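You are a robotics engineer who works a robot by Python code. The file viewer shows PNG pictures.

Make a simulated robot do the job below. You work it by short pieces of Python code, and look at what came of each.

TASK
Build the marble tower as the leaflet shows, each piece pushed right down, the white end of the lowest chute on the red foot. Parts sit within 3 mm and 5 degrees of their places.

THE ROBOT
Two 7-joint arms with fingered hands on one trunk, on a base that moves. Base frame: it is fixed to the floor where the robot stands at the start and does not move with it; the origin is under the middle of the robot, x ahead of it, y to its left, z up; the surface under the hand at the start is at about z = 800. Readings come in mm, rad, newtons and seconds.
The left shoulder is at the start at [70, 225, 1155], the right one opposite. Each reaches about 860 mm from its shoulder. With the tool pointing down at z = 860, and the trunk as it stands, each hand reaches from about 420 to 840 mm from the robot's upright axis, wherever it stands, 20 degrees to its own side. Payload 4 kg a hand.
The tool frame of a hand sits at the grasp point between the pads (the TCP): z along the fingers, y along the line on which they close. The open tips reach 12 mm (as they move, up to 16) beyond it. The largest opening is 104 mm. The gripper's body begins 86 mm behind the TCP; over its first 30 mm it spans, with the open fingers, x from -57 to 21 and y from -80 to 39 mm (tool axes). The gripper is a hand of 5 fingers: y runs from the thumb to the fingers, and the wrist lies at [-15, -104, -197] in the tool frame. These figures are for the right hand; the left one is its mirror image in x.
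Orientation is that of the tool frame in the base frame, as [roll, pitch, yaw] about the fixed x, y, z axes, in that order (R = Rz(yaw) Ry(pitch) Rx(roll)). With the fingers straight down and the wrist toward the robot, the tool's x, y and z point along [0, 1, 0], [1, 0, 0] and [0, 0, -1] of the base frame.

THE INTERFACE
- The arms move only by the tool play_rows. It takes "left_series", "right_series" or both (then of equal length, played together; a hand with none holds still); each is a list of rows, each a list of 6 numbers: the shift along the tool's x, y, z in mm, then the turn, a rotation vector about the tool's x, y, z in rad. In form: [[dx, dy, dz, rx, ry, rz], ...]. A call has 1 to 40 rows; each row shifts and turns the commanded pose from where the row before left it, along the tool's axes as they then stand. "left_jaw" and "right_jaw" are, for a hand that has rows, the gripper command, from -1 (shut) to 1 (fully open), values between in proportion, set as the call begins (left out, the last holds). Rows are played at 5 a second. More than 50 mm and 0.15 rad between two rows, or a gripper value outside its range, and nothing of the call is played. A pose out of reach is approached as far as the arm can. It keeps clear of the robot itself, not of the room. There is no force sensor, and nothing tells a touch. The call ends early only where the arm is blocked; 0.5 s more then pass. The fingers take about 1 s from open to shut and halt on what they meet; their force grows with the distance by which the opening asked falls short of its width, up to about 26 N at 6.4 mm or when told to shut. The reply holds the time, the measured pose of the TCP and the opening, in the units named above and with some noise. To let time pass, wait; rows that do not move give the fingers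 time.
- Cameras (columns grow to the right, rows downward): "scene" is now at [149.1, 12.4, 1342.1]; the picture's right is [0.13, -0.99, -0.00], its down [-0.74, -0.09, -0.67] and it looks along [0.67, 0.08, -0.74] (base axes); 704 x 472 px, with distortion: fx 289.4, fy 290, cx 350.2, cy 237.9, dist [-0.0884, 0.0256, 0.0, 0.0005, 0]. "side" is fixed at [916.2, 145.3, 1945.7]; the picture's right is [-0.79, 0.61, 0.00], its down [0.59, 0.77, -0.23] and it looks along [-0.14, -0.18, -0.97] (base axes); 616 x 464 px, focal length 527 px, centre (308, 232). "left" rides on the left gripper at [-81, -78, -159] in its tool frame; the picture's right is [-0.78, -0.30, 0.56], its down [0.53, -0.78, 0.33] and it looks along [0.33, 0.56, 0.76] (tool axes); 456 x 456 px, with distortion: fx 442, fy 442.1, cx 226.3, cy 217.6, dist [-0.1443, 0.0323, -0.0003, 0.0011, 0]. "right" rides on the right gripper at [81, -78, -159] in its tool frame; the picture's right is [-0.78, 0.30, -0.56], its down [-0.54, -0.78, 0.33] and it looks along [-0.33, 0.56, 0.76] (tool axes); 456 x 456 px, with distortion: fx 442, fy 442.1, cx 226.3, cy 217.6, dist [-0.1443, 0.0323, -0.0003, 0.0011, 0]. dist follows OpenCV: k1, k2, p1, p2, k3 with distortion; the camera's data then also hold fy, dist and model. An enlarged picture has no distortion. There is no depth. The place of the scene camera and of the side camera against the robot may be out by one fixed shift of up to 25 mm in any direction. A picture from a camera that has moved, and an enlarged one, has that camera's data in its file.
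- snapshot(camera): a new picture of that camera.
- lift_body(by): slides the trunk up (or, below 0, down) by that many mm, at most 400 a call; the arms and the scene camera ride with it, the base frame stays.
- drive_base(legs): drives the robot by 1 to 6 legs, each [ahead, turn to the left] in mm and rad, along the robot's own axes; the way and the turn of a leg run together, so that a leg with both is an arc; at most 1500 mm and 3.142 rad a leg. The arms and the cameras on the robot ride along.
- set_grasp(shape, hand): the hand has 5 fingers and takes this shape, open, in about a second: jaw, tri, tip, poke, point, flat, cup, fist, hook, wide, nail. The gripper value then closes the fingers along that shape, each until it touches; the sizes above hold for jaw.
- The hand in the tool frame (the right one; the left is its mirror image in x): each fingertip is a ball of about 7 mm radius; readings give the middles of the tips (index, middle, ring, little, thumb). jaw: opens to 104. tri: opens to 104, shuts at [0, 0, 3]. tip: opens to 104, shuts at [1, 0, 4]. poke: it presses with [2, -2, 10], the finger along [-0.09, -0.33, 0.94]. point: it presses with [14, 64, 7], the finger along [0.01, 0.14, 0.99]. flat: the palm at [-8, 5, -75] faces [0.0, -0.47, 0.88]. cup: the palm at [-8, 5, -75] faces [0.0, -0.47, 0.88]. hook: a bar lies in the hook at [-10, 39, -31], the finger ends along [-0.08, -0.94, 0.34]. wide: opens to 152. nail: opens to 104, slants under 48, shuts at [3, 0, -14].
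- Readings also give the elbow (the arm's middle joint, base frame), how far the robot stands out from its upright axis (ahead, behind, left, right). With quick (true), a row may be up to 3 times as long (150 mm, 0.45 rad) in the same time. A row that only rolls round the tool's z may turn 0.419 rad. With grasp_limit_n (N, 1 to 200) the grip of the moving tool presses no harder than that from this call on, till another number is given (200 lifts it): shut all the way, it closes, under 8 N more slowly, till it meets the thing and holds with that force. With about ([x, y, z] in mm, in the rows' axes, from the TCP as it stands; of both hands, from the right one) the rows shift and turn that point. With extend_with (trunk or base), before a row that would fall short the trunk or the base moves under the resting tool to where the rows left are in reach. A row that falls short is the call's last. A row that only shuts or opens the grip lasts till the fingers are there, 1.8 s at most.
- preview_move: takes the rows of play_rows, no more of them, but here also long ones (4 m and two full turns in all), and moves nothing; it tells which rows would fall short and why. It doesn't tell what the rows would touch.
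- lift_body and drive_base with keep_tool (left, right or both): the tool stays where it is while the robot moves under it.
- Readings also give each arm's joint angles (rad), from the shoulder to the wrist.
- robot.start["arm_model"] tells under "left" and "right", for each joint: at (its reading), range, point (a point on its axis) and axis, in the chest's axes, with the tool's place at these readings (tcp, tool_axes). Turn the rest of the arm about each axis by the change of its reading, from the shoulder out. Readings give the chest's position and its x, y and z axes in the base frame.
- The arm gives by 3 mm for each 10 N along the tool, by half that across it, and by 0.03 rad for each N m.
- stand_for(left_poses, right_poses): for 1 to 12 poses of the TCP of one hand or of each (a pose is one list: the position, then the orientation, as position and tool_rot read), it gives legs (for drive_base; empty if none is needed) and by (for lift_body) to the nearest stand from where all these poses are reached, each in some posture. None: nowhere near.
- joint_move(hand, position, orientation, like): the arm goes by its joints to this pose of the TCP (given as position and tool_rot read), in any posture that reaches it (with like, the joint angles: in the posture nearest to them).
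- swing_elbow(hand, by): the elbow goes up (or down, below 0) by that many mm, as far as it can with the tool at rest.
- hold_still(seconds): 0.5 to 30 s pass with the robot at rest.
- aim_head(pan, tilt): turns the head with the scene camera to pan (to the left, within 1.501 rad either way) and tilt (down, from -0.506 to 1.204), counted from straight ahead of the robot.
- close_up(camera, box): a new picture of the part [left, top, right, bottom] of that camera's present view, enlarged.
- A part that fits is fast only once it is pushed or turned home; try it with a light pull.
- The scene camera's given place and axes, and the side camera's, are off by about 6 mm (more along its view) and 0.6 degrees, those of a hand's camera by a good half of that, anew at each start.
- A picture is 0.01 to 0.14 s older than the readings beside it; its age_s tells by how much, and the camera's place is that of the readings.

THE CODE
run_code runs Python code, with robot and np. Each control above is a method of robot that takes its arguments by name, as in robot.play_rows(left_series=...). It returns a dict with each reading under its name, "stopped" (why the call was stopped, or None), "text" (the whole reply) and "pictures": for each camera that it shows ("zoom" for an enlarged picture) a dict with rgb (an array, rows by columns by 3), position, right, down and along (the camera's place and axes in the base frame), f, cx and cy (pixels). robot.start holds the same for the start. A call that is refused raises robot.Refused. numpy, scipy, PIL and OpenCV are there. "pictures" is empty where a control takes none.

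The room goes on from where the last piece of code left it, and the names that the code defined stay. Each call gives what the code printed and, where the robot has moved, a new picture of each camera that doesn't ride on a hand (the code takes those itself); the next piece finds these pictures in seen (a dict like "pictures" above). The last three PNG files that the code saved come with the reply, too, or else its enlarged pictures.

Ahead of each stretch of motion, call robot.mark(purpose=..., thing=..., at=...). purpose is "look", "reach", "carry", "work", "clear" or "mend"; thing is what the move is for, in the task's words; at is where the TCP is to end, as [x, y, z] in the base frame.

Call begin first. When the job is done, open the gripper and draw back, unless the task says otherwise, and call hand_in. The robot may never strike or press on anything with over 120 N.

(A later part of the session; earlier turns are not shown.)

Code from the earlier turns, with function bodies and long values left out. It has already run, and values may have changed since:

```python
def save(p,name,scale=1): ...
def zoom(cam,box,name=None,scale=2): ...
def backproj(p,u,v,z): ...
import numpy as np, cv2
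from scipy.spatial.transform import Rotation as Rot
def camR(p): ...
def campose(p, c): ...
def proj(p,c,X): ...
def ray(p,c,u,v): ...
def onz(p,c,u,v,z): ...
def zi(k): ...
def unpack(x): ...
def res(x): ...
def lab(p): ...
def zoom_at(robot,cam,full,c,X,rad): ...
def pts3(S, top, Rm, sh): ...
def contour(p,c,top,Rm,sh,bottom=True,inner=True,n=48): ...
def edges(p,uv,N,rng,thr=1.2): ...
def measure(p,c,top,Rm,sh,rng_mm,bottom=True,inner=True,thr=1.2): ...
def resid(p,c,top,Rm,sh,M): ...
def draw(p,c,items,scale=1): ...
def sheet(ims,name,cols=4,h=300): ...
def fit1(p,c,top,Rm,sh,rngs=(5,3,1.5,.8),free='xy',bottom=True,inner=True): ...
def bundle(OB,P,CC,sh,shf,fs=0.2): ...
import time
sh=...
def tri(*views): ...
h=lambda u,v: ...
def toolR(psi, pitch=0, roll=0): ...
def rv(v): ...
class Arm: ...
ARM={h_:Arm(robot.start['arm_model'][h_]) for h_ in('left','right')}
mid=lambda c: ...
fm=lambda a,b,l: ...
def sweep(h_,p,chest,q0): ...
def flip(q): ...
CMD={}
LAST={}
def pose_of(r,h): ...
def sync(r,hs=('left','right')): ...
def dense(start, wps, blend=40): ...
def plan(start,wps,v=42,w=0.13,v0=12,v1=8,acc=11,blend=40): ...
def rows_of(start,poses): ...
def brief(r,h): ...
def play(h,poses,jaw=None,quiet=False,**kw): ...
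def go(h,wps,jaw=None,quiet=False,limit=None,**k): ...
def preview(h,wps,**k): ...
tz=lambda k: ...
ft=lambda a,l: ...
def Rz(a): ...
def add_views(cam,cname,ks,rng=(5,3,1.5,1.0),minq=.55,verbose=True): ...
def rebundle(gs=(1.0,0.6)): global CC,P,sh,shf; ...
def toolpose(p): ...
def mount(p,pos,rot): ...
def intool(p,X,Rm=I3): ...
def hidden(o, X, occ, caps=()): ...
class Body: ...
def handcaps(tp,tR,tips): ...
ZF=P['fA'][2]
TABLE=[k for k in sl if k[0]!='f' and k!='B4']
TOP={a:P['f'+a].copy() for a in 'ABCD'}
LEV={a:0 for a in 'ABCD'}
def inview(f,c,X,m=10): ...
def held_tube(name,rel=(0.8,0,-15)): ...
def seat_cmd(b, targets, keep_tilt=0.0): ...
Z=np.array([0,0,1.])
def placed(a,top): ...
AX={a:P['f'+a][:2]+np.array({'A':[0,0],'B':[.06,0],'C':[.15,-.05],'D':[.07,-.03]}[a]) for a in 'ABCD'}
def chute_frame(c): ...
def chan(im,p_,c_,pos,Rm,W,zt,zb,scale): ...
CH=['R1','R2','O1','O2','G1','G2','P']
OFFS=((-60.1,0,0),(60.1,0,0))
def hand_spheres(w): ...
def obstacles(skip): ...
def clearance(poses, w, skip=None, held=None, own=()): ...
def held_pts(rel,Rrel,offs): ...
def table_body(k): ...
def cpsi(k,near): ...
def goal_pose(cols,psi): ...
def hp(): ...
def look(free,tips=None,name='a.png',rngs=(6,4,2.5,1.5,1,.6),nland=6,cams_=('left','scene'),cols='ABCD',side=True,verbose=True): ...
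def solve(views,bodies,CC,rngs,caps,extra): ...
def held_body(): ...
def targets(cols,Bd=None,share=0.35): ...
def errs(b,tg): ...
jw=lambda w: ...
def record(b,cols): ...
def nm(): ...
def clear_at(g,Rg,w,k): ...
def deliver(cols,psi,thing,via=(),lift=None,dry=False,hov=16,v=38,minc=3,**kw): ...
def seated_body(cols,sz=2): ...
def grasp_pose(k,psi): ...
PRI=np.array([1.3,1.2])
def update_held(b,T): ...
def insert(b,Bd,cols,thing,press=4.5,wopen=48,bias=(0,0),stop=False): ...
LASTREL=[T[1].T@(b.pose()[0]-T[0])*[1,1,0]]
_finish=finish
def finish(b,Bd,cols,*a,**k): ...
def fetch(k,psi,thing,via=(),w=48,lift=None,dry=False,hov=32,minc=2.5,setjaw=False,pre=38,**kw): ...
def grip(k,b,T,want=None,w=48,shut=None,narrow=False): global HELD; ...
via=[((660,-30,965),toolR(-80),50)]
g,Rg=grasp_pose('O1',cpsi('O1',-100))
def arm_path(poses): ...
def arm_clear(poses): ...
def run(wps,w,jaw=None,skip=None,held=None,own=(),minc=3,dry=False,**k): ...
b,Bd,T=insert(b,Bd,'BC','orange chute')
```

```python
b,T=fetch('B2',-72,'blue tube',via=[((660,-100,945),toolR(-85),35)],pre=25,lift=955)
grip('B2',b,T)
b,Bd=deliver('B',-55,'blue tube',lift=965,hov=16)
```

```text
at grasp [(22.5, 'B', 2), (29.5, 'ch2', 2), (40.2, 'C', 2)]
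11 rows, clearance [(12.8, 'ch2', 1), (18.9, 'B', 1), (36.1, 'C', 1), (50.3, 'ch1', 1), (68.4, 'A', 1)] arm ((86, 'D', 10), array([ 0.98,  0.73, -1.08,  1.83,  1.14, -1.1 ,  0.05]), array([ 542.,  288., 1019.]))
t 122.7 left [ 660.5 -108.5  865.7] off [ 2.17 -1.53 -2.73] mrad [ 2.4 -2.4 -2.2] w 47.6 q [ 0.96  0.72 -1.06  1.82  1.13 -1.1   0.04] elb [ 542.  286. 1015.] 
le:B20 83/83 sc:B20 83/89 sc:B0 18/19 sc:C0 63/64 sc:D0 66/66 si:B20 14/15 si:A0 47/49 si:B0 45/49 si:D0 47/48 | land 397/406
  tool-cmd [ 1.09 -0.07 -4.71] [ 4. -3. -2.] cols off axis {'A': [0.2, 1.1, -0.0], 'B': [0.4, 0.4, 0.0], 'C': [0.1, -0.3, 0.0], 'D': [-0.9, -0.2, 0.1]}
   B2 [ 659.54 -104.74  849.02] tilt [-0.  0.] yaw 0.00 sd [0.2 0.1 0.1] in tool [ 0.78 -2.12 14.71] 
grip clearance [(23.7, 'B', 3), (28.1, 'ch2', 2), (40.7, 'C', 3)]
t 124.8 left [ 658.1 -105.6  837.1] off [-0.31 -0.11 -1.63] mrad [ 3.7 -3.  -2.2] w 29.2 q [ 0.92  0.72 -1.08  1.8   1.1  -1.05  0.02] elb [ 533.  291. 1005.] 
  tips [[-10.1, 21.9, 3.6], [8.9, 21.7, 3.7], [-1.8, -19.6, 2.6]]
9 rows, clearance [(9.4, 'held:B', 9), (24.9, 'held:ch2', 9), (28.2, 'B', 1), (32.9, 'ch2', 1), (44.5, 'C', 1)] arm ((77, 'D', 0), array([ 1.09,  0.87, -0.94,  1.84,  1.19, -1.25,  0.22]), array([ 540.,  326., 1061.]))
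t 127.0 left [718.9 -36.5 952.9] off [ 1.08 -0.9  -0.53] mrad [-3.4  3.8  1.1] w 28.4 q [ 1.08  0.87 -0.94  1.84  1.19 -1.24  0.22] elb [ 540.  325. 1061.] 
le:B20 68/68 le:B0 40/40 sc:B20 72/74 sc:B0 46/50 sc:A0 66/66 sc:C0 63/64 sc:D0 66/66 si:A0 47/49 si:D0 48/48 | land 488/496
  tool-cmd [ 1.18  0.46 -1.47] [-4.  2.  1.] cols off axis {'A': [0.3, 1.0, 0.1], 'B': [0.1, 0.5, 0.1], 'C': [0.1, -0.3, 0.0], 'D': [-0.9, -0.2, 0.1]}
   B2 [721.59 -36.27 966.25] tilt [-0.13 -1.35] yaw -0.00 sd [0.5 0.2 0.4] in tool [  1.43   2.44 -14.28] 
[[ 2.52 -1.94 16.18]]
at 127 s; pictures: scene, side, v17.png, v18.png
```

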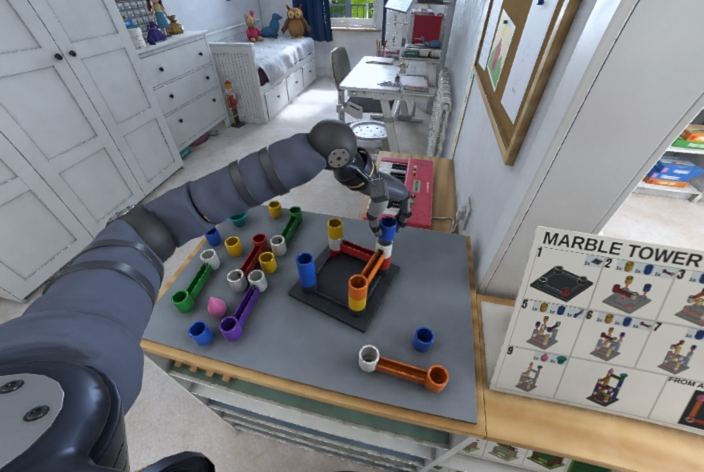

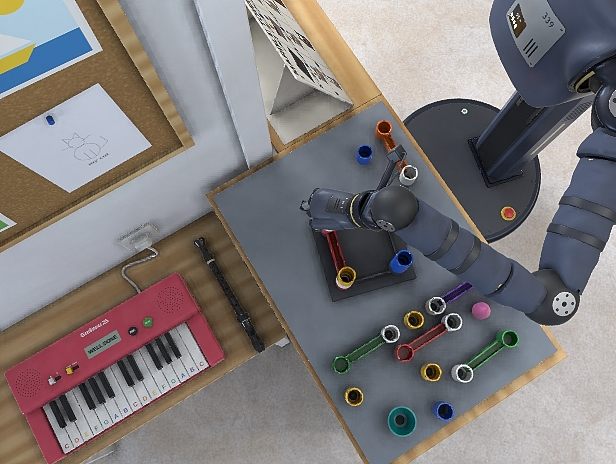

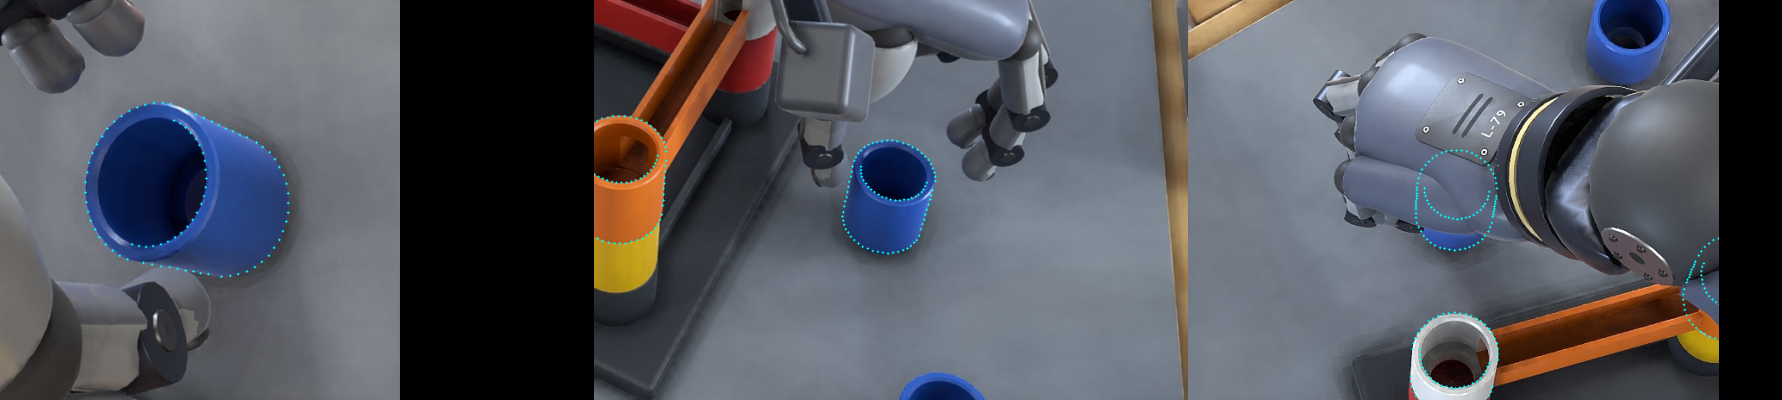

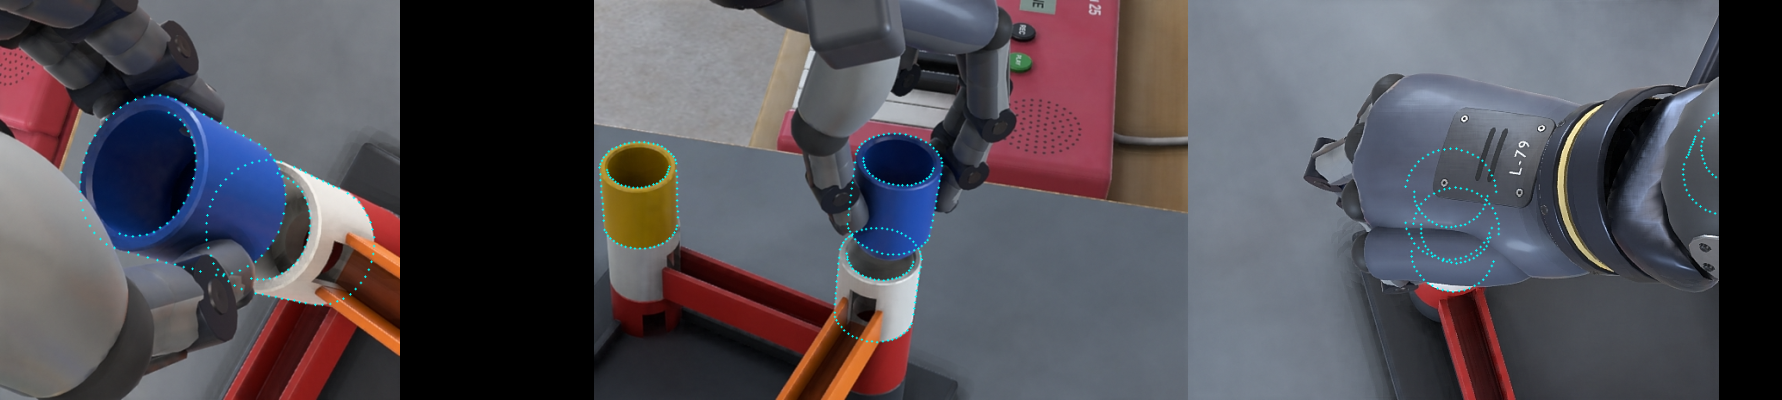

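```python
b,Bd,T=insert(b,Bd,'B','blue tube')
for psi in(0,-20,-35,-50): print('Y5',psi,clear_at(*grasp_pose('Y5',psi),48,'Y5'))
print('G1',clear_at(*grasp_pose('G1',cpsi('G1',-100)),36,'G1'))
fetch('Y5',-25,'yellow tube',via=[((840,170,985),toolR(-35),60)],dry=True)
```

```text
le:B20 70/70 le:B0 10/10 sc:B20 72/77 sc:A0 66/66 sc:B0 28/31 sc:C0 62/63 sc:D0 66/66 si:A0 47/49 si:C0 6/10 si:D0 48/48 | land 488/497
  tool-cmd [ 1.19  1.32 -1.85] [ 4. -4.  1.] cols off axis {'A': [0.2, 1.1, 0.0], 'B': [0.1, 0.7, 0.0], 'C': [0.0, -0.2, -0.0], 'D': [-0.9, -0.2, 0.1]}
   B2 [719.05 -33.22 953.65] tilt [-0.33 -0.42] yaw -0.00 sd [0.7 0.2 0.6] in tool [  1.47   2.48 -14.22] 
  in socket [[0.12, 0.44, 3.58]]
t 129.1 left [717.2 -33.5 936.7] off [2.11 0.51 3.52] mrad [-1.2 -6.2  1.3] w 28.6 q [ 1.03  0.89 -0.94  1.85  1.17 -1.19  0.22] elb [ 533.  331. 1053.] 
le:B20 79/80 le:B0 17/18 sc:B20 87/88 sc:A0 64/66 sc:B0 16/16 sc:C0 62/64 sc:D0 66/66 si:A0 47/48 si:D0 48/48 | land 487/496
  tool-cmd [ 0.96  1.56 -1.52] [ 3. -5.  3.] cols off axis {'A': [0.3, 1.0, 0.0], 'B': [-0.0, 0.8, 0.0], 'C': [0.0, -0.2, 0.0], 'D': [-0.9, -0.2, 0.1]}
   B2 [719.82 -32.49 950.21] tilt [-0.44 -0.02] yaw -0.00 sd [0.6 0.2 0.6] in tool [  2.88   2.53 -18.54] 
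  RESULT off axis [[0.99, 1.17, 0.18]]
Y5 0 [(38.9, 'G1c', 2), (42.5, 'G1', 2), (50.3, 'fun', 2)]
Y5 -20 [(36.7, 'G1c', 1), (37.9, 'fun', 2), (44.7, 'G1', 2)]
Y5 -35 [(28.0, 'G1c', 2), (29.5, 'fun', 2), (36.2, 'G1', 2)]
Y5 -50 [(17.3, 'G1c', 2), (23.7, 'fun', 2), (27.2, 'G1', 2)]
G1 [(36.0, 'R2c', 2), (44.8, 'R2', 2), (50.3, 'Y5', 2)]
at grasp [(33.9, 'G1c', 1), (34.8, 'fun', 2), (41.9, 'G1', 2)]
14 rows, clearance [(5.6, 'B', 1), (30.3, 'ch2', 1), (36.7, 'G1c', 14), (44.1, 'fun', 14), (50.8, 'G1', 14)] arm ((151, 'D', 0), array([ 0.95,  1.06, -0.82,  1.06,  1.38, -0.96, -0.26]), array([ 500.,  382., 1067.]))
at 131 s; pictures: scene, side, v19.png
```

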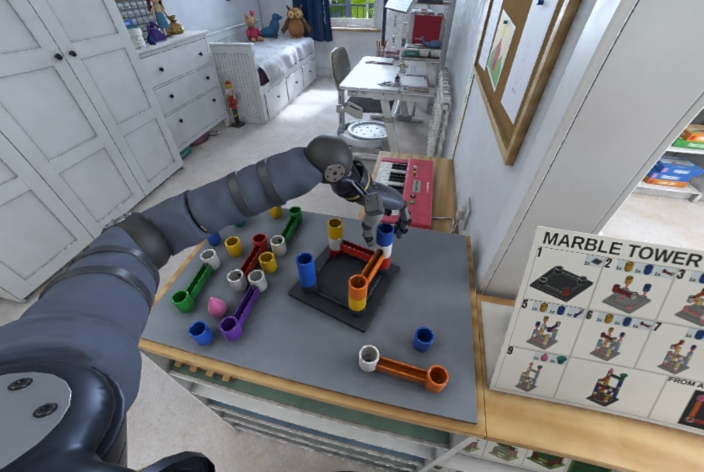

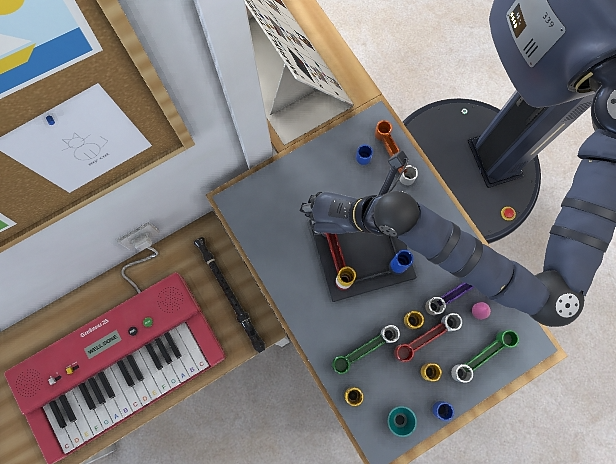

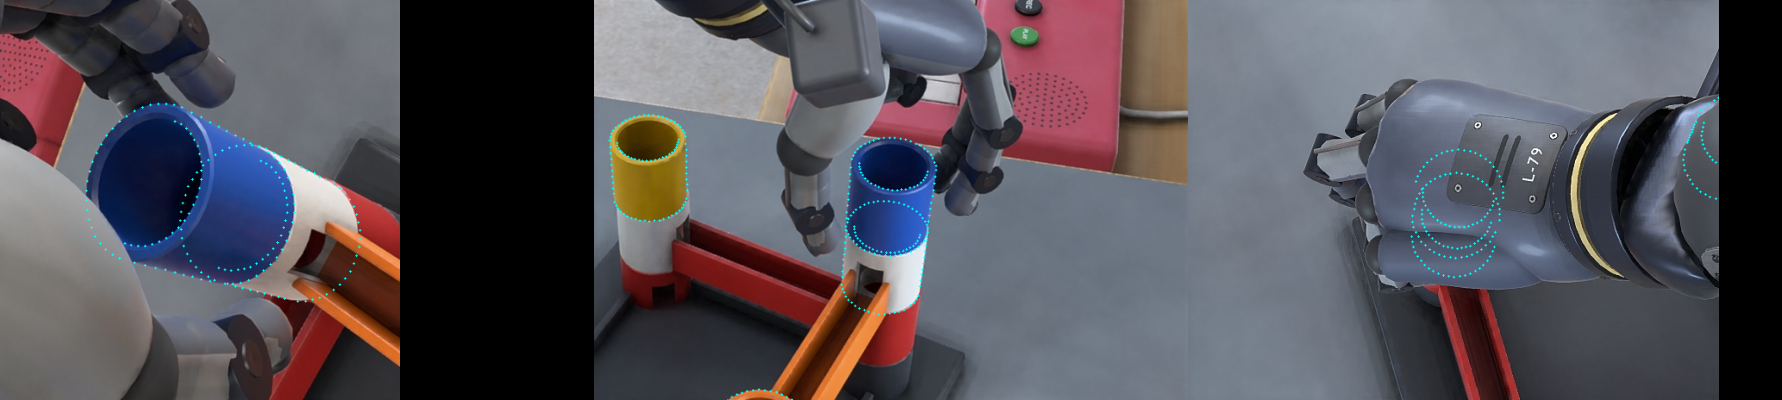

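```python
def finish(b,Bd,cols,thing,press=4.5,wopen=48,bias=(0,0)):
    bias=np.array(bias,float)
    if len(cols)==1: bias=bias-(CMD['left'][1][:,0]*(0.1+0.3*HELD['rel'][0]))[:2]
    b,Bd,T=_finish(b,Bd,cols,thing,press,wopen,bias); LASTREL[0]=T[1].T@(b.pose()[0]-T[0])*[len(cols)==1,1,0]; return b,Bd,T
b,T=fetch('Y5',-25,'yellow tube',via=[((840,170,985),toolR(-35),60)])
grip('Y5',b,T)
b,Bd=deliver('A',-30,'yellow tube',lift=925,via=[((810,150,978),toolR(-28),50)])
```

```text
at grasp [(33.9, 'G1c', 1), (34.8, 'fun', 2), (41.9, 'G1', 2)]
14 rows, clearance [(5.6, 'B', 1), (30.3, 'ch2', 1), (36.7, 'G1c', 14), (44.1, 'fun', 14), (50.8, 'G1', 14)] arm ((151, 'D', 0), array([ 0.95,  1.06, -0.82,  1.06,  1.38, -0.96, -0.26]), array([ 500.,  382., 1067.]))
t 133.8 left [896.6 272.9 866.1] off [ 2.08 -0.65 -2.33] mrad [ 0.6  3.7 -4.5] w 47.9 q [ 0.95  1.05 -0.82  1.04  1.38 -0.97 -0.27] elb [ 503.  376. 1063.] 
le:Y50 88/88 sc:Y50 85/89 sc:A0 66/66 sc:B0 65/66 sc:C0 64/65 sc:D0 66/66 si:A0 49/49 si:B0 49/49 si:C0 65/66 si:D0 48/48 | land 547/582
  tool-cmd [ 2.52  1.87 -4.13] [ 2.  5. -6.] cols off axis {'A': [0.3, 1.0, 0.0], 'B': [0.7, 1.2, 0.0], 'C': [-0.1, -0.1, 0.1], 'D': [-0.9, -0.2, 0.1]}
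   Y5 [895.47 275.5  849.02] tilt [-0.01 -0.01] yaw -0.00 sd [0.2 0.1 0.1] in tool [-0.6  -1.38 15.28] 
grip clearance [(33.6, 'G1c', 3), (34.4, 'fun', 3), (41.6, 'G1', 3)]
t 136.0 left [895.2 274.6 835.6] off [ 1.47  0.72 -2.55] mrad [ 2.4  2.8 -4.5] w 26.8 q [ 0.9   1.03 -0.81  1.    1.39 -0.91 -0.31] elb [ 507.  376. 1052.] 
  tips [[-8.5, 22.0, 3.7], [8.7, 18.6, 3.0], [0.3, -19.3, 2.6]]
12 rows, clearance [(9.4, 'held:A', 12), (28.6, 'A', 12), (30.8, 'G1c', 1), (30.8, 'held:G1c', 2), (38.8, 'held:G1', 1)] arm ((177, 'D', 11), array([ 1.02,  1.09, -0.88,  1.86,  1.08, -1.24,  0.49]), array([ 501.,  385., 1078.]))
t 139.0 left [763.7  76.4 950.2] off [ 0.93  0.05 -3.23] mrad [ 2.2  1.7 -4.2] w 27.8 q [ 1.03  1.09 -0.9   1.85  1.09 -1.23  0.49] elb [ 503.  386. 1080.] 
le:Y50 76/76 le:A0 28/29 sc:Y50 62/67 sc:A0 45/47 sc:B0 66/66 sc:C0 63/64 sc:D0 66/66 si:B0 49/49 si:C0 54/55 | land 494/510
  tool-cmd [ 1.63  1.71 -4.55] [ 2.  3. -3.] cols off axis {'A': [0.2, 1.0, -0.0], 'B': [0.7, 1.2, 0.0], 'C': [-0.2, -0.1, 0.1], 'D': [-0.8, -0.2, 0.0]}
   Y5 [764.39  74.07 963.99] tilt [ 0.12 -2.05] yaw 0.00 sd [0.4 0.2 0.4] in tool [ -3.45   1.94 -15.12] 
[[ 0.25 -3.25 13.99]]
at 139 s; pictures: scene, side, v20.png, v21.png
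```

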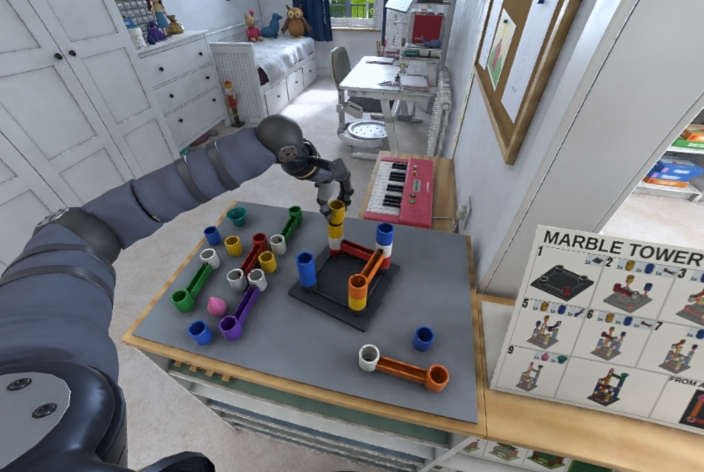

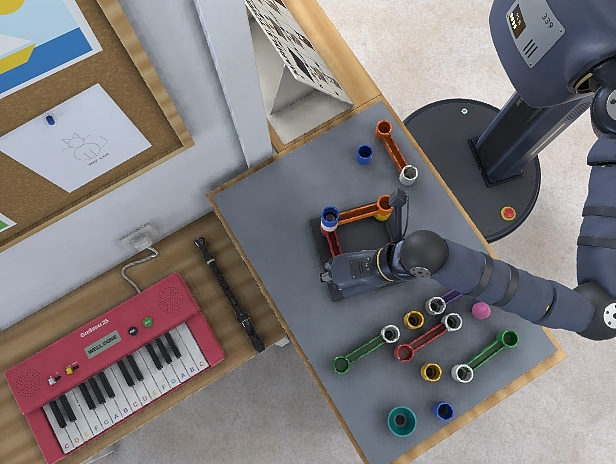

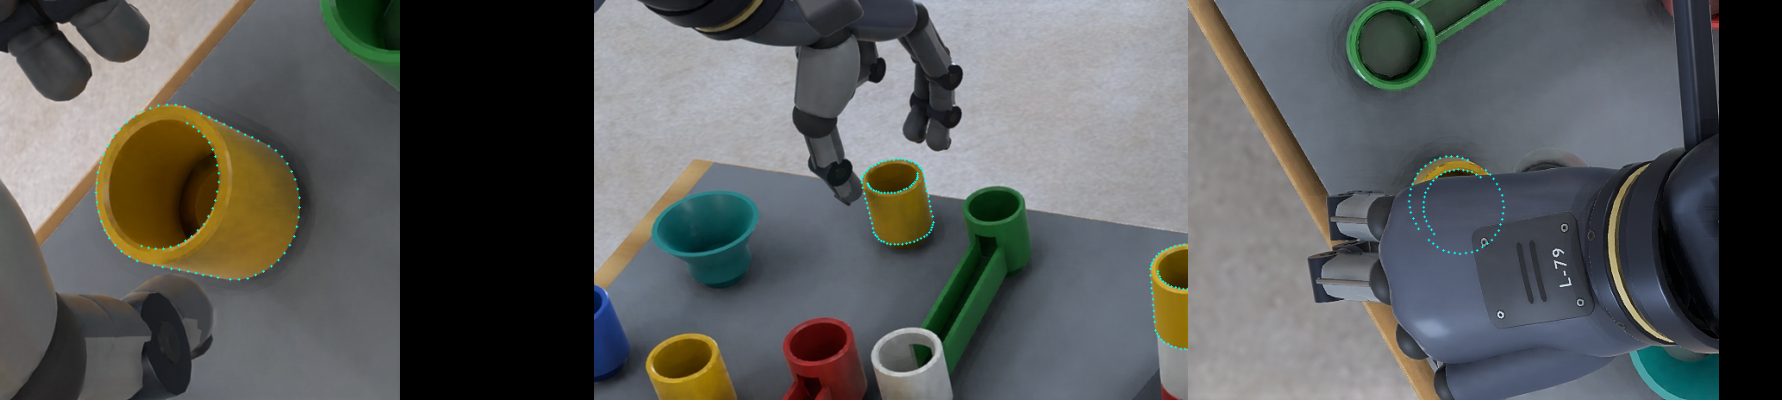

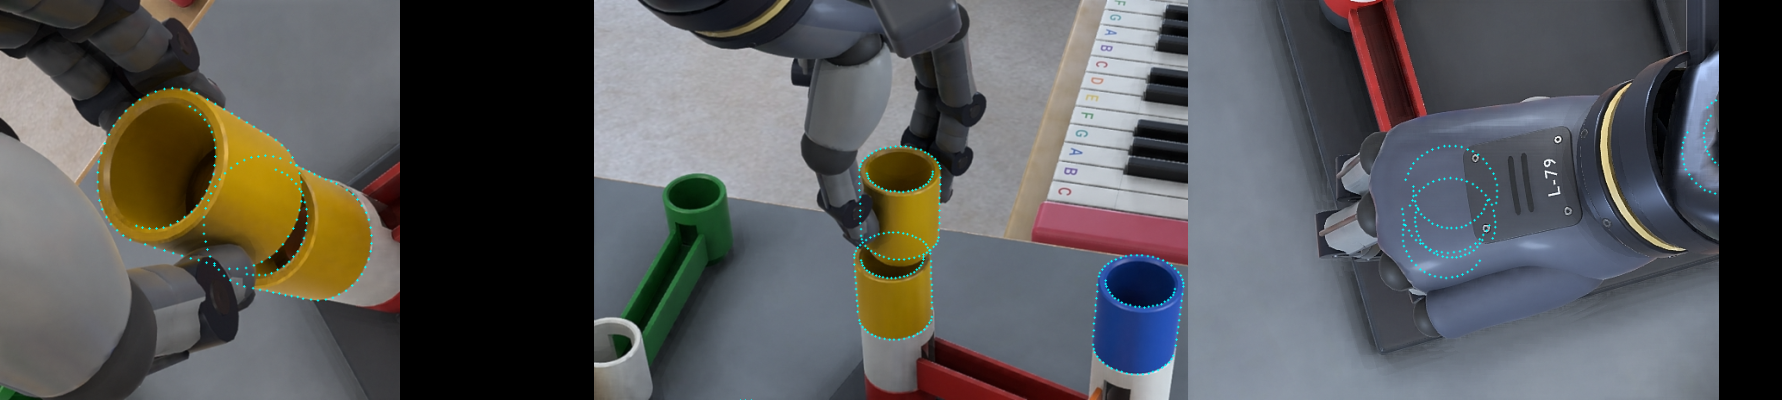

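```python
OFF=np.array([1.3,1.2,-3.0])
b,Bd,T=insert(b,Bd,'A','yellow tube')
viaG=[((805,190,985),toolR(-75),40)]
fetch('G1',-100,'green chute',via=viaG,dry=True)
g,Rg=grasp_pose('G1',cpsi('G1',-100)); print(preview('left',[(CMD['left'][0]+Z*60,CMD['left'][1])]+viaG+[(g+Z*60,Rg),(g,Rg)])['text'][:30])
```

```text
le:Y50 71/74 le:A0 20/25 sc:Y50 65/72 sc:A0 37/41 sc:B0 66/66 sc:C0 63/64 sc:D0 66/66 si:B0 49/49 si:C0 52/53 | land 488/515
  tool-cmd [ 1.71  1.97 -1.48] [-0.  1. -8.] cols off axis {'A': [0.9, 0.8, 0.0], 'B': [0.7, 1.2, 0.0], 'C': [-0.2, -0.1, 0.1], 'D': [-0.9, -0.2, 0.0]}
   Y5 [764.33  79.42 957.18] tilt [-0.11  0.17] yaw 0.00 sd [0.5 0.2 0.4] in tool [ -3.45   1.95 -15.15] 
  in socket [[0.07, 0.79, 7.13]]
Traceback (most recent call last):
  File "code78", line 3, in <module>
    b,Bd,T=insert(b,Bd,'A','yellow tube')
           ~~~~~~^^^^^^^^^^^^^^^^^^^^^^^^
  File "code69", line 11, in insert
    assert np.abs(e[:,:2]).max()<2.6 and e[:,2].max()<7,('not in',e)
           ^^^^^^^^^^^^^^^^^^^^^^^^^^^^^^^^^^^^^^^^^^^^
AssertionError: ('not in', array([[0.07, 0.79, 7.13]]))
at 140 s; pictures: scene, side, 1388_zoom.png, 1389_zoom.png, 1390_zoom.png
```

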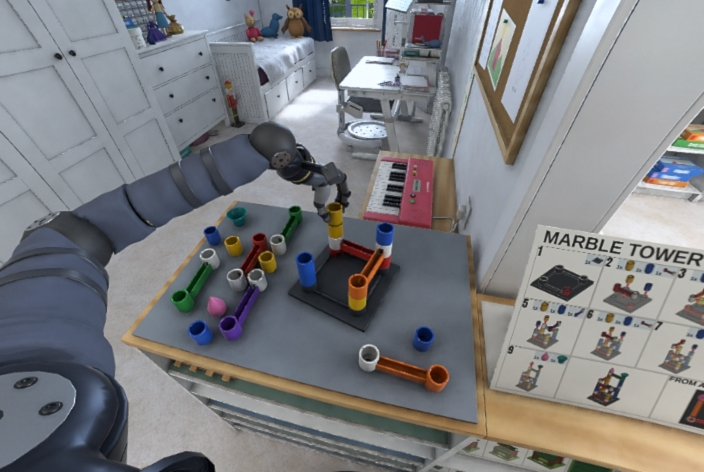

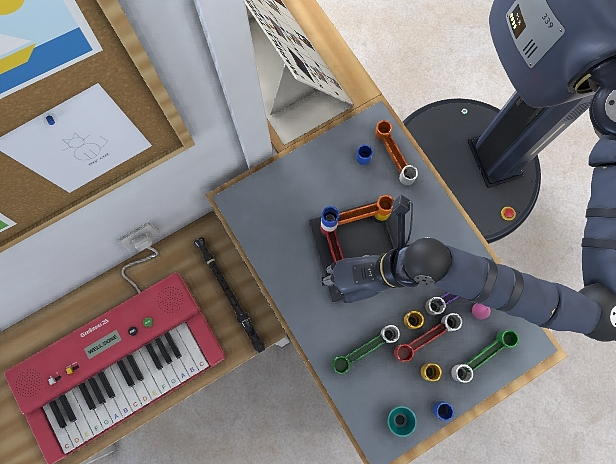

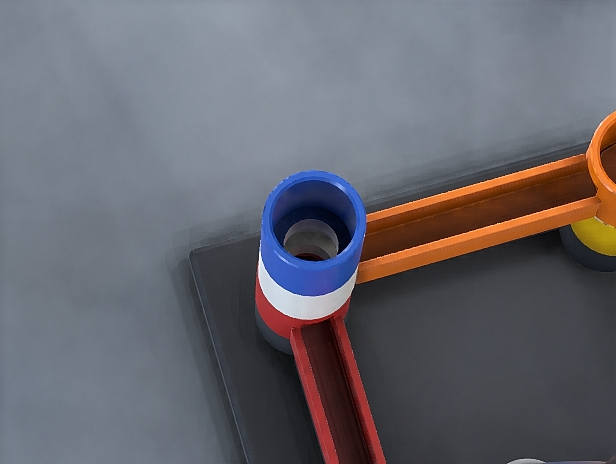

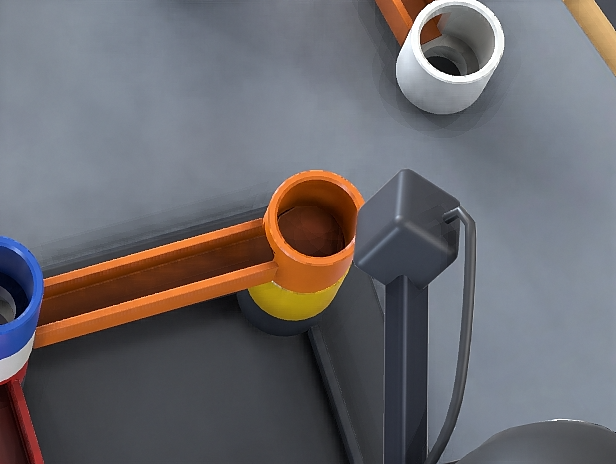

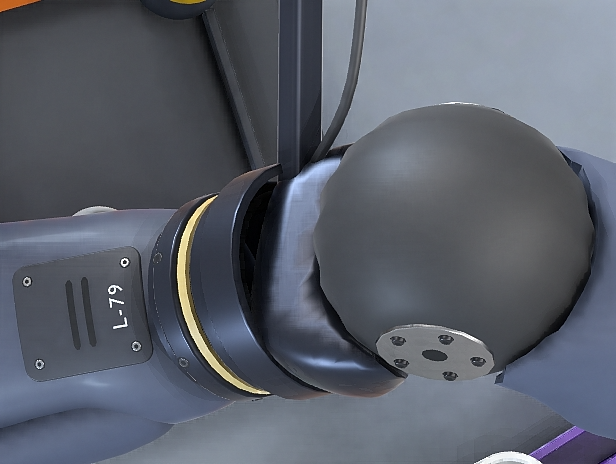

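```python
pc,Rc=CMD['left']
r=play('left',[(pc+[0,-0.2,-2],Rc),(pc+[0,-0.4,-4],Rc)]); time.sleep(0.25)
b=held_body(); b.p0[2]+=1.5; Bd,T,cc=look([b],name=nm()); update_held(b,T); print(errs(b,targets('A',Bd)))
```

```text
t 140.5 left [765.7  81.3 939.2] off [ 3.    0.84 -0.18] mrad [ 0.8 -0.4 -1.9] w 27.8 q [ 0.98  1.12 -0.89  1.85  1.1  -1.15  0.48] elb [ 489.  396. 1079.] 
le:Y50 75/79 le:A0 22/23 sc:Y50 70/72 sc:A0 31/38 sc:B0 66/66 sc:C0 64/65 sc:D0 66/66 si:B0 49/49 si:C0 54/54 | land 497/511
  tool-cmd [ 1.67  2.47 -0.12] [-0. -1. -5.] cols off axis {'A': [-0.1, 0.5, -0.1], 'B': [0.7, 1.2, 0.1], 'C': [-0.1, -0.1, 0.1], 'D': [-0.8, -0.2, 0.0]}
   Y5 [764.36  79.51 954.4 ] tilt [-0.27  0.18] yaw 0.00 sd [0.5 0.2 0.4] in tool [ -3.41   2.02 -15.  ] 
[[0.58 0.96 4.47]]
at 141 s; pictures: scene, side, v22.png
```

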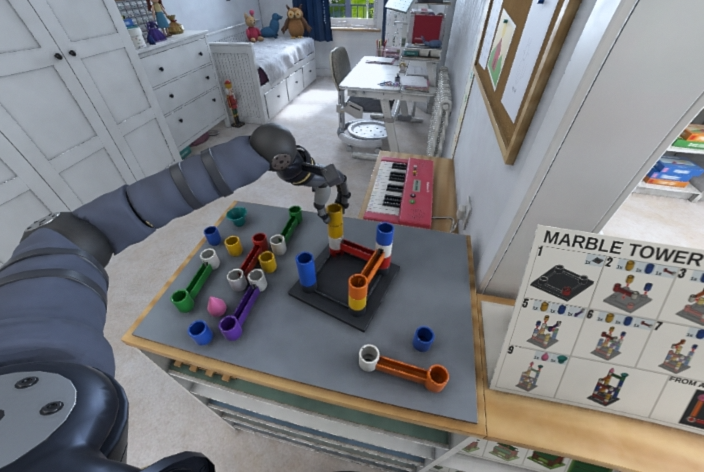

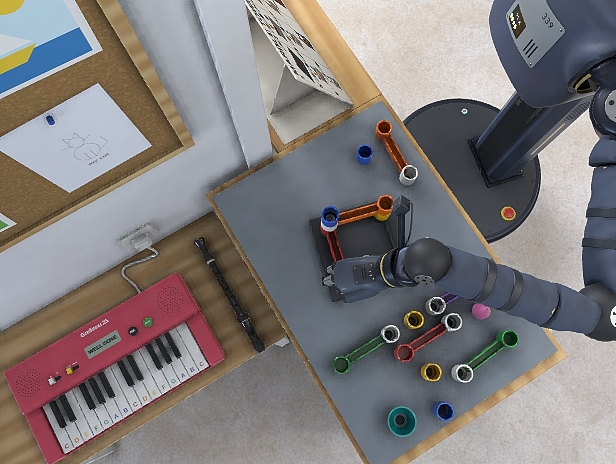

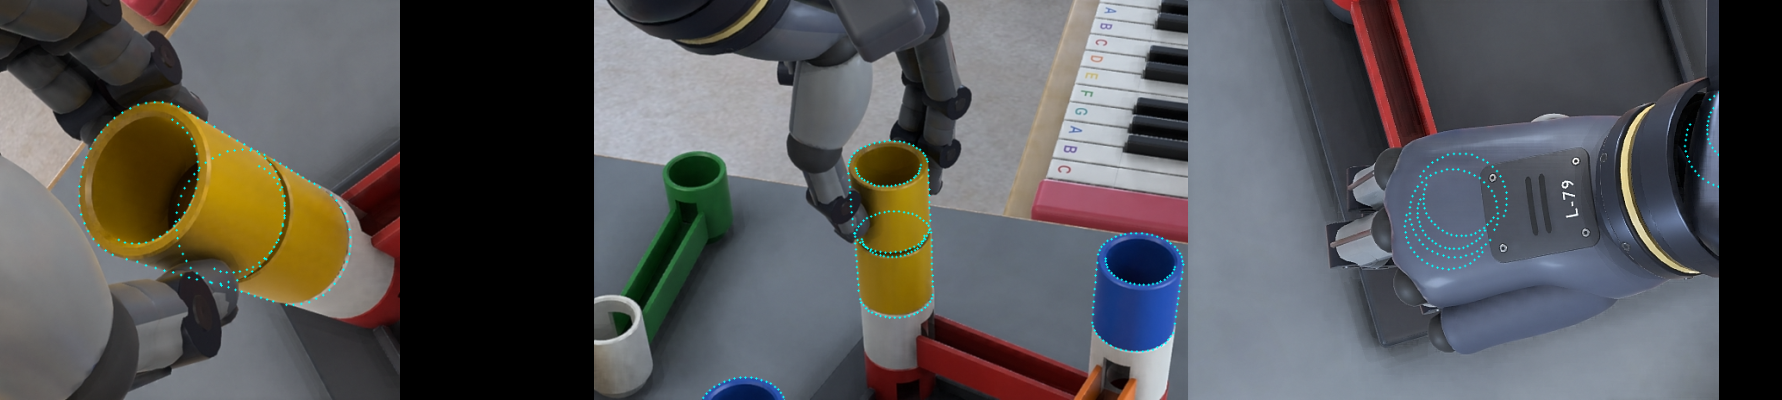

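```python
b,Bd,T=finish(b,Bd,'A','yellow tube')
viaG=[((805,190,985),toolR(-75),40)]
fetch('G1',-100,'green chute',via=viaG,dry=True)
g,Rg=grasp_pose('G1',cpsi('G1',-100)); r=preview('left',[(CMD['left'][0]+Z*60,CMD['left'][1])]+viaG+[(g+Z*60,Rg),(g,Rg)])
```

```text
t 141.6 left [765.4  81.  935.3] off [2.63 0.06 4.89] mrad [-3.  -5.1 -1.7] w 29.2 q [ 0.97  1.12 -0.89  1.85  1.09 -1.14  0.49] elb [ 494.  395. 1077.] 
le:Y50 67/73 le:A0 15/15 sc:Y50 66/72 sc:A0 16/16 sc:B0 66/66 sc:C0 63/64 sc:D0 66/66 si:B0 49/49 si:C0 49/52 | land 488/509
  tool-cmd [ 1.93  1.47 -2.43] [-0.  1. -4.] cols off axis {'A': [0.5, 0.0, 0.0], 'B': [0.7, 1.2, 0.0], 'C': [-0.1, -0.1, 0.1], 'D': [-0.8, -0.2, 0.0]}
   Y5 [764.35  78.12 950.15] tilt [-0.21 -0.1 ] yaw -0.00 sd [0.7 0.2 0.6] in tool [ -4.56   2.27 -22.  ] 
  RESULT off axis [[0.48, -0.06, 0.12]]
at grasp [(34.8, 'R2c', 2), (43.6, 'R2', 2), (68.1, 'fun', 2)]
15 rows, clearance [(5.0, 'A', 1), (40.0, 'R2c', 15), (52.8, 'R2', 15), (61.1, 'D', 1), (65.6, 'ch1', 1)] arm ((164, 'A', 0), array([ 1.07,  0.91, -0.84,  0.8 ,  1.78, -1.58, -1.56]), array([ 532.,  337., 1064.]))
15 rows: every row is in reach
left fingertips at the last pose, as now bent (base frame): [[806.0, 186.0, 826.0], [823.0, 184.0, 826.0], [843.0, 219.0, 887.0], [855.0, 220.0, 893.0], [821.0, 248.0, 827.0]]
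at 143 s; pictures: scene, side, v23.png
```

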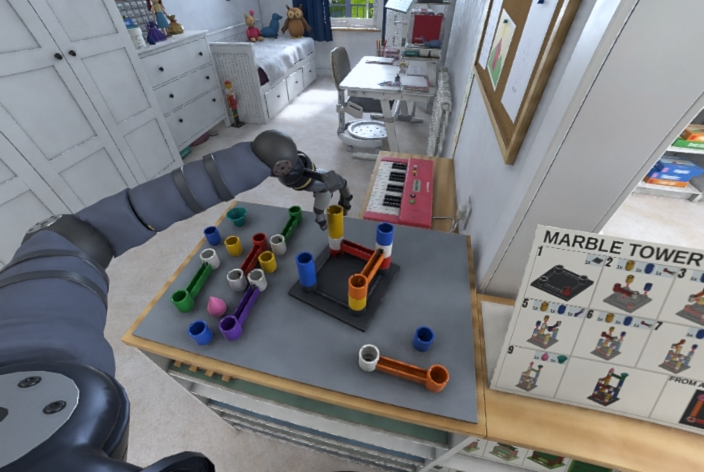

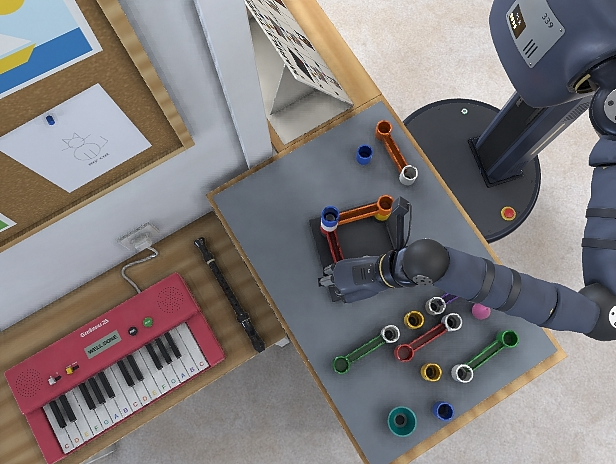

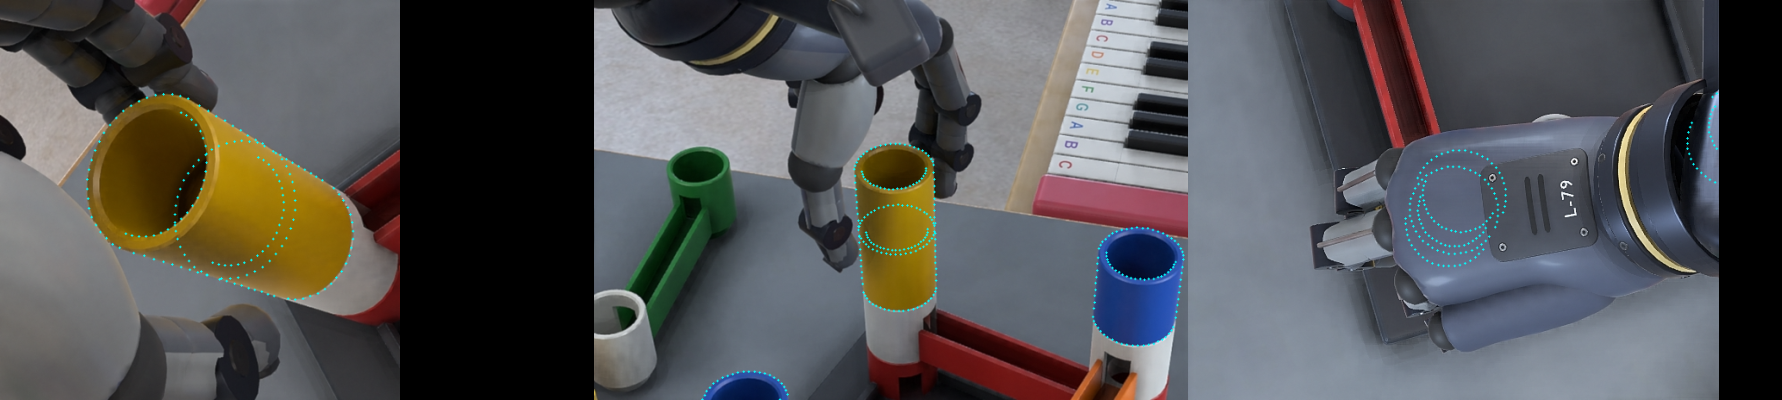

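```python
pc,Rc=CMD['left']; pc=pc+Rc@(LASTREL[0]*[0.8,0.5,0])
robot.mark(purpose='work',thing='yellow tube',at=list(pc+Z*3))
r=play('left',[(pc,Rc)]*2,quiet=True)
r=play('left',[(pc,Rc)],jaw=-1,grasp_limit_n=1)
r=play('left',[(pc+Z*d,Rc) for d in(1.5,3.0)]); time.sleep(0.3)
keepA=TOP['A'].copy(); LEV['A']=2; TOP['A']=np.r_[AX['A']+[.5,0],ZF+72]
b=Body('Y5',keepA+Z*2,sp=(2,2,3),sr=(.05,.05,1e-4),shape=sh); Bd,T,cc=look([b],name=nm())
zoom('scene',[290,190,390,270],'z1.png')
```

```text
t 145.1 left [763.7  77.5 929.1] off [ 1.77  0.29 -1.44] mrad [ 0.3 -1.2 -0.9] w 30.0 q [ 0.96  1.12 -0.9   1.86  1.08 -1.14  0.5 ] elb [ 490.  393. 1077.] 
t 145.8 left [763.3  77.3 932.4] off [ 1.37  0.09 -1.14] mrad [-1.9 -1.1 -2.8] w 29.5 q [ 0.97  1.12 -0.9   1.85  1.08 -1.14  0.5 ] elb [ 493.  393. 1075.] 
le:Y50 66/71 le:A0 8/8 sc:Y50 58/63 sc:A0 20/24 sc:B0 64/66 sc:C0 63/65 sc:D0 66/66 si:B0 49/49 si:C0 50/57 | land 494/520
  tool-cmd [ 1.3   1.72 -3.04] [-0.  1. -5.] cols off axis {'A': [0.9, 0.1, 0.0], 'B': [0.6, 1.1, 0.0], 'C': [-0.2, -0.1, 0.1], 'D': [-0.8, -0.2, 0.0]}
   Y5 [764.78  77.71 952.96] tilt [ 0.2  -0.15] yaw 0.00 sd [0.9 0.2 0.8] in tool [ -0.96   2.39 -22.4 ]
at 146 s; pictures: scene, side, v24.png, z1.png
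```

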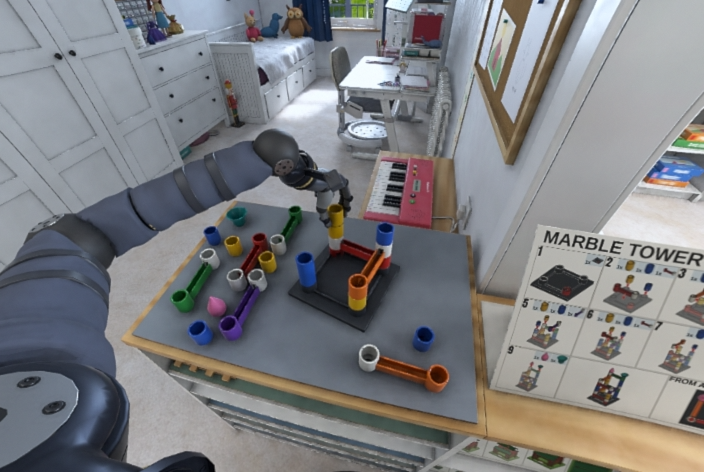

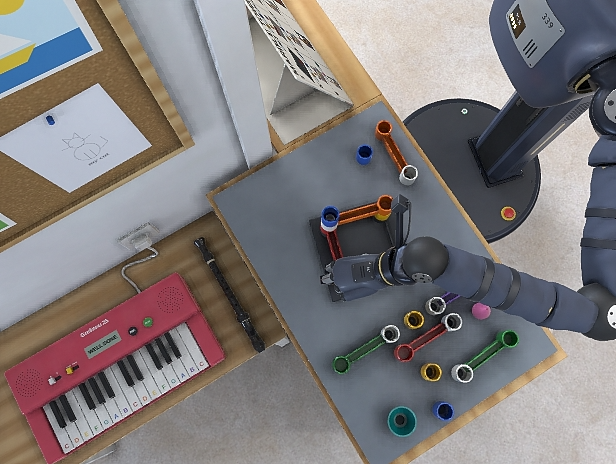

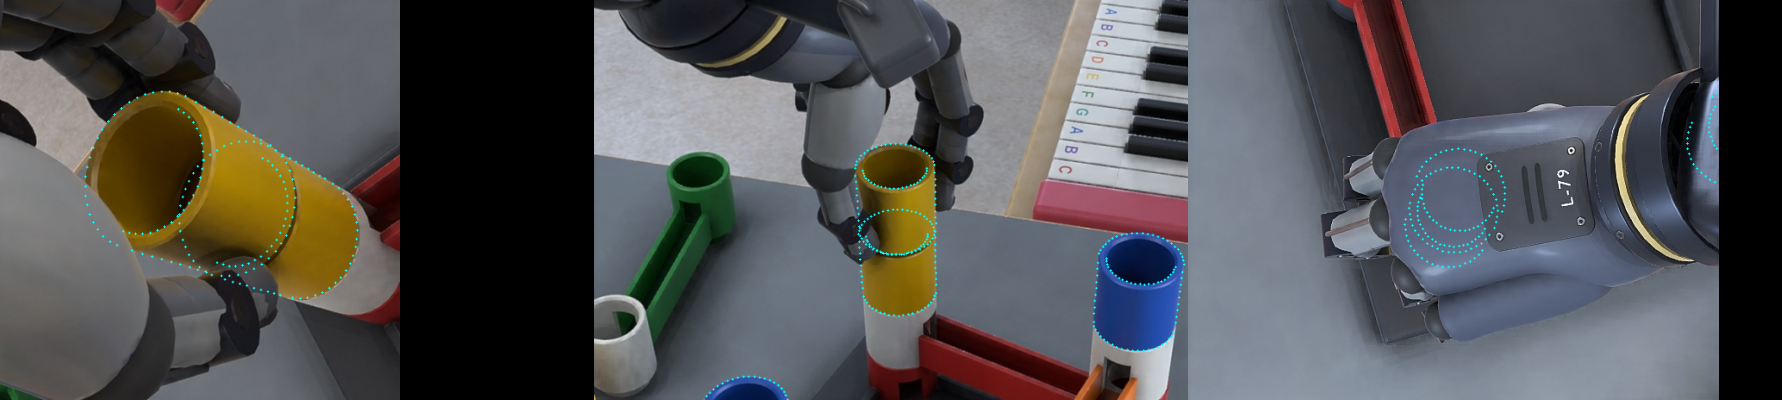

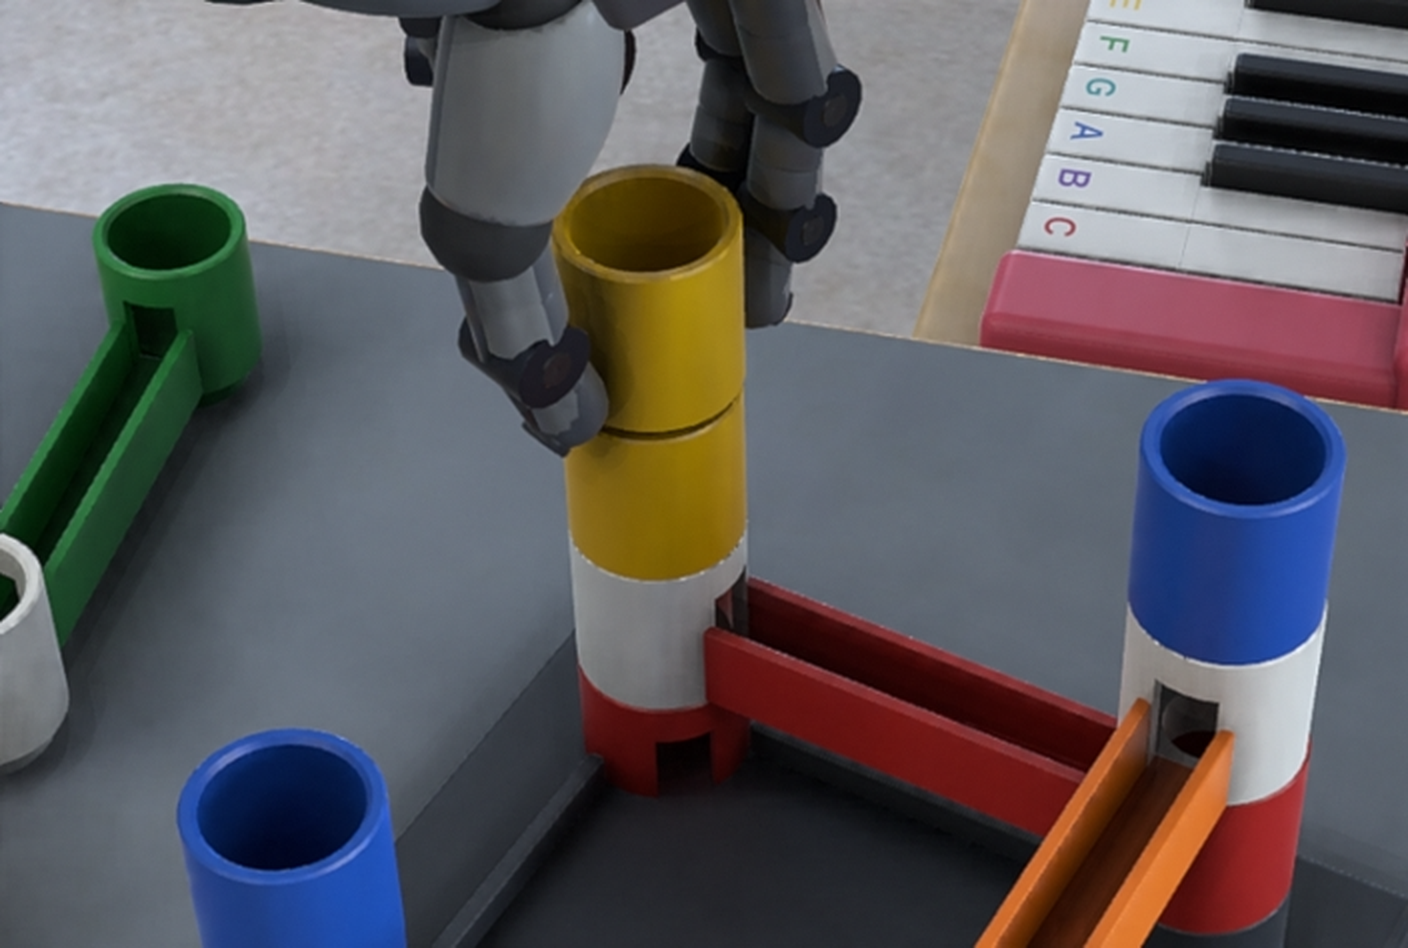

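```python
r=play('left',[(pc+[-0.3,0.3,d],Rc) for d in(0.5,-2.5)])
robot.mark(purpose='clear',thing='yellow tube',at=list(pc+Z*60))
r=play('left',[CMD['left']],jaw=jw(48),grasp_limit_n=200,quiet=True); time.sleep(0.25)
b=seated_body('A'); Bd,T,cc=look([b],name=None); print(errs(b,[np.r_[AX['A'],TOP['A'][2]]])); record(b,'A'); LASTREL[0]=T[1].T@(b.pose()[0]-T[0])*[1,1,0]
b,T=fetch('G1',-100,'green chute',via=viaG)
```

```text
t 146.5 left [763.3  77.3 928.2] off [ 1.67 -0.21  0.16] mrad [ 0.3 -1.2 -2.9] w 29.1 q [ 0.96  1.11 -0.9   1.85  1.08 -1.13  0.5 ] elb [ 495.  392. 1075.] 
le:Y50 67/74 le:A0 16/16 sc:Y50 62/75 sc:A0 10/12 sc:B0 64/66 sc:C0 63/64 sc:D0 66/66 si:B0 49/49 si:C0 47/54 | land 493/515
  tool-cmd [ 1.96  1.46 -1.89] [-0.  1. -4.] cols off axis {'A': [0.5, -0.0, 0.0], 'B': [0.6, 1.1, 0.0], 'C': [-0.2, -0.1, 0.1], 'D': [-0.8, -0.2, 0.0]}
   Y5 [764.81  77.78 950.21] tilt [-0.3 -0.2] yaw -0.00 sd [0.7 0.2 0.6] in tool [ -1.16   2.1  -24.  ] 
[[ 1.   -0.35  0.18]]
at grasp [(34.8, 'R2c', 2), (43.6, 'R2', 2), (68.1, 'fun', 2)]
15 rows, clearance [(4.9, 'A', 1), (40.0, 'R2c', 15), (52.8, 'R2', 15), (60.0, 'D', 1), (63.4, 'ch1', 1)] arm ((161, 'A', 0), array([ 1.07,  0.91, -0.84,  0.8 ,  1.78, -1.58, -1.56]), array([ 532.,  337., 1063.]))
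t 151.3 left [815.6 214.7 862.2] off [ 0.09 -1.32  0.17] mrad [-5.3  2.6  1.6] w 47.1 q [ 1.04  0.9  -0.78  0.81  1.74 -1.59 -1.55] elb [ 532.  336. 1061.] 
le:G10 87/88 sc:G10 85/88 sc:D0 66/66 sc:G11 22/26 sc:A0 66/66 sc:B0 65/66 sc:C0 62/63 si:G10 41/42 si:G11 50/55 si:A0 48/48 si:B0 49/49 si:C0 65/66 si:D0 48/48 | land 656/684
  tool-cmd [ 0.78  2.46 -0.9 ] [-3.  2.  3.] cols off axis {'A': [0.8, -0.4, 0.1], 'B': [0.6, 1.1, -0.0], 'C': [-0.2, -0.2, 0.1], 'D': [-0.9, -0.3, 0.1]}
   G1 [817.56 217.59 848.99] tilt [-0.02 -0.  ] yaw -6.45 sd [0.1 0.1 0.1] in tool [ 1.37  0.7  12.14] yaw in tool 0.2
at 151 s; pictures: scene, side, v25.png
```

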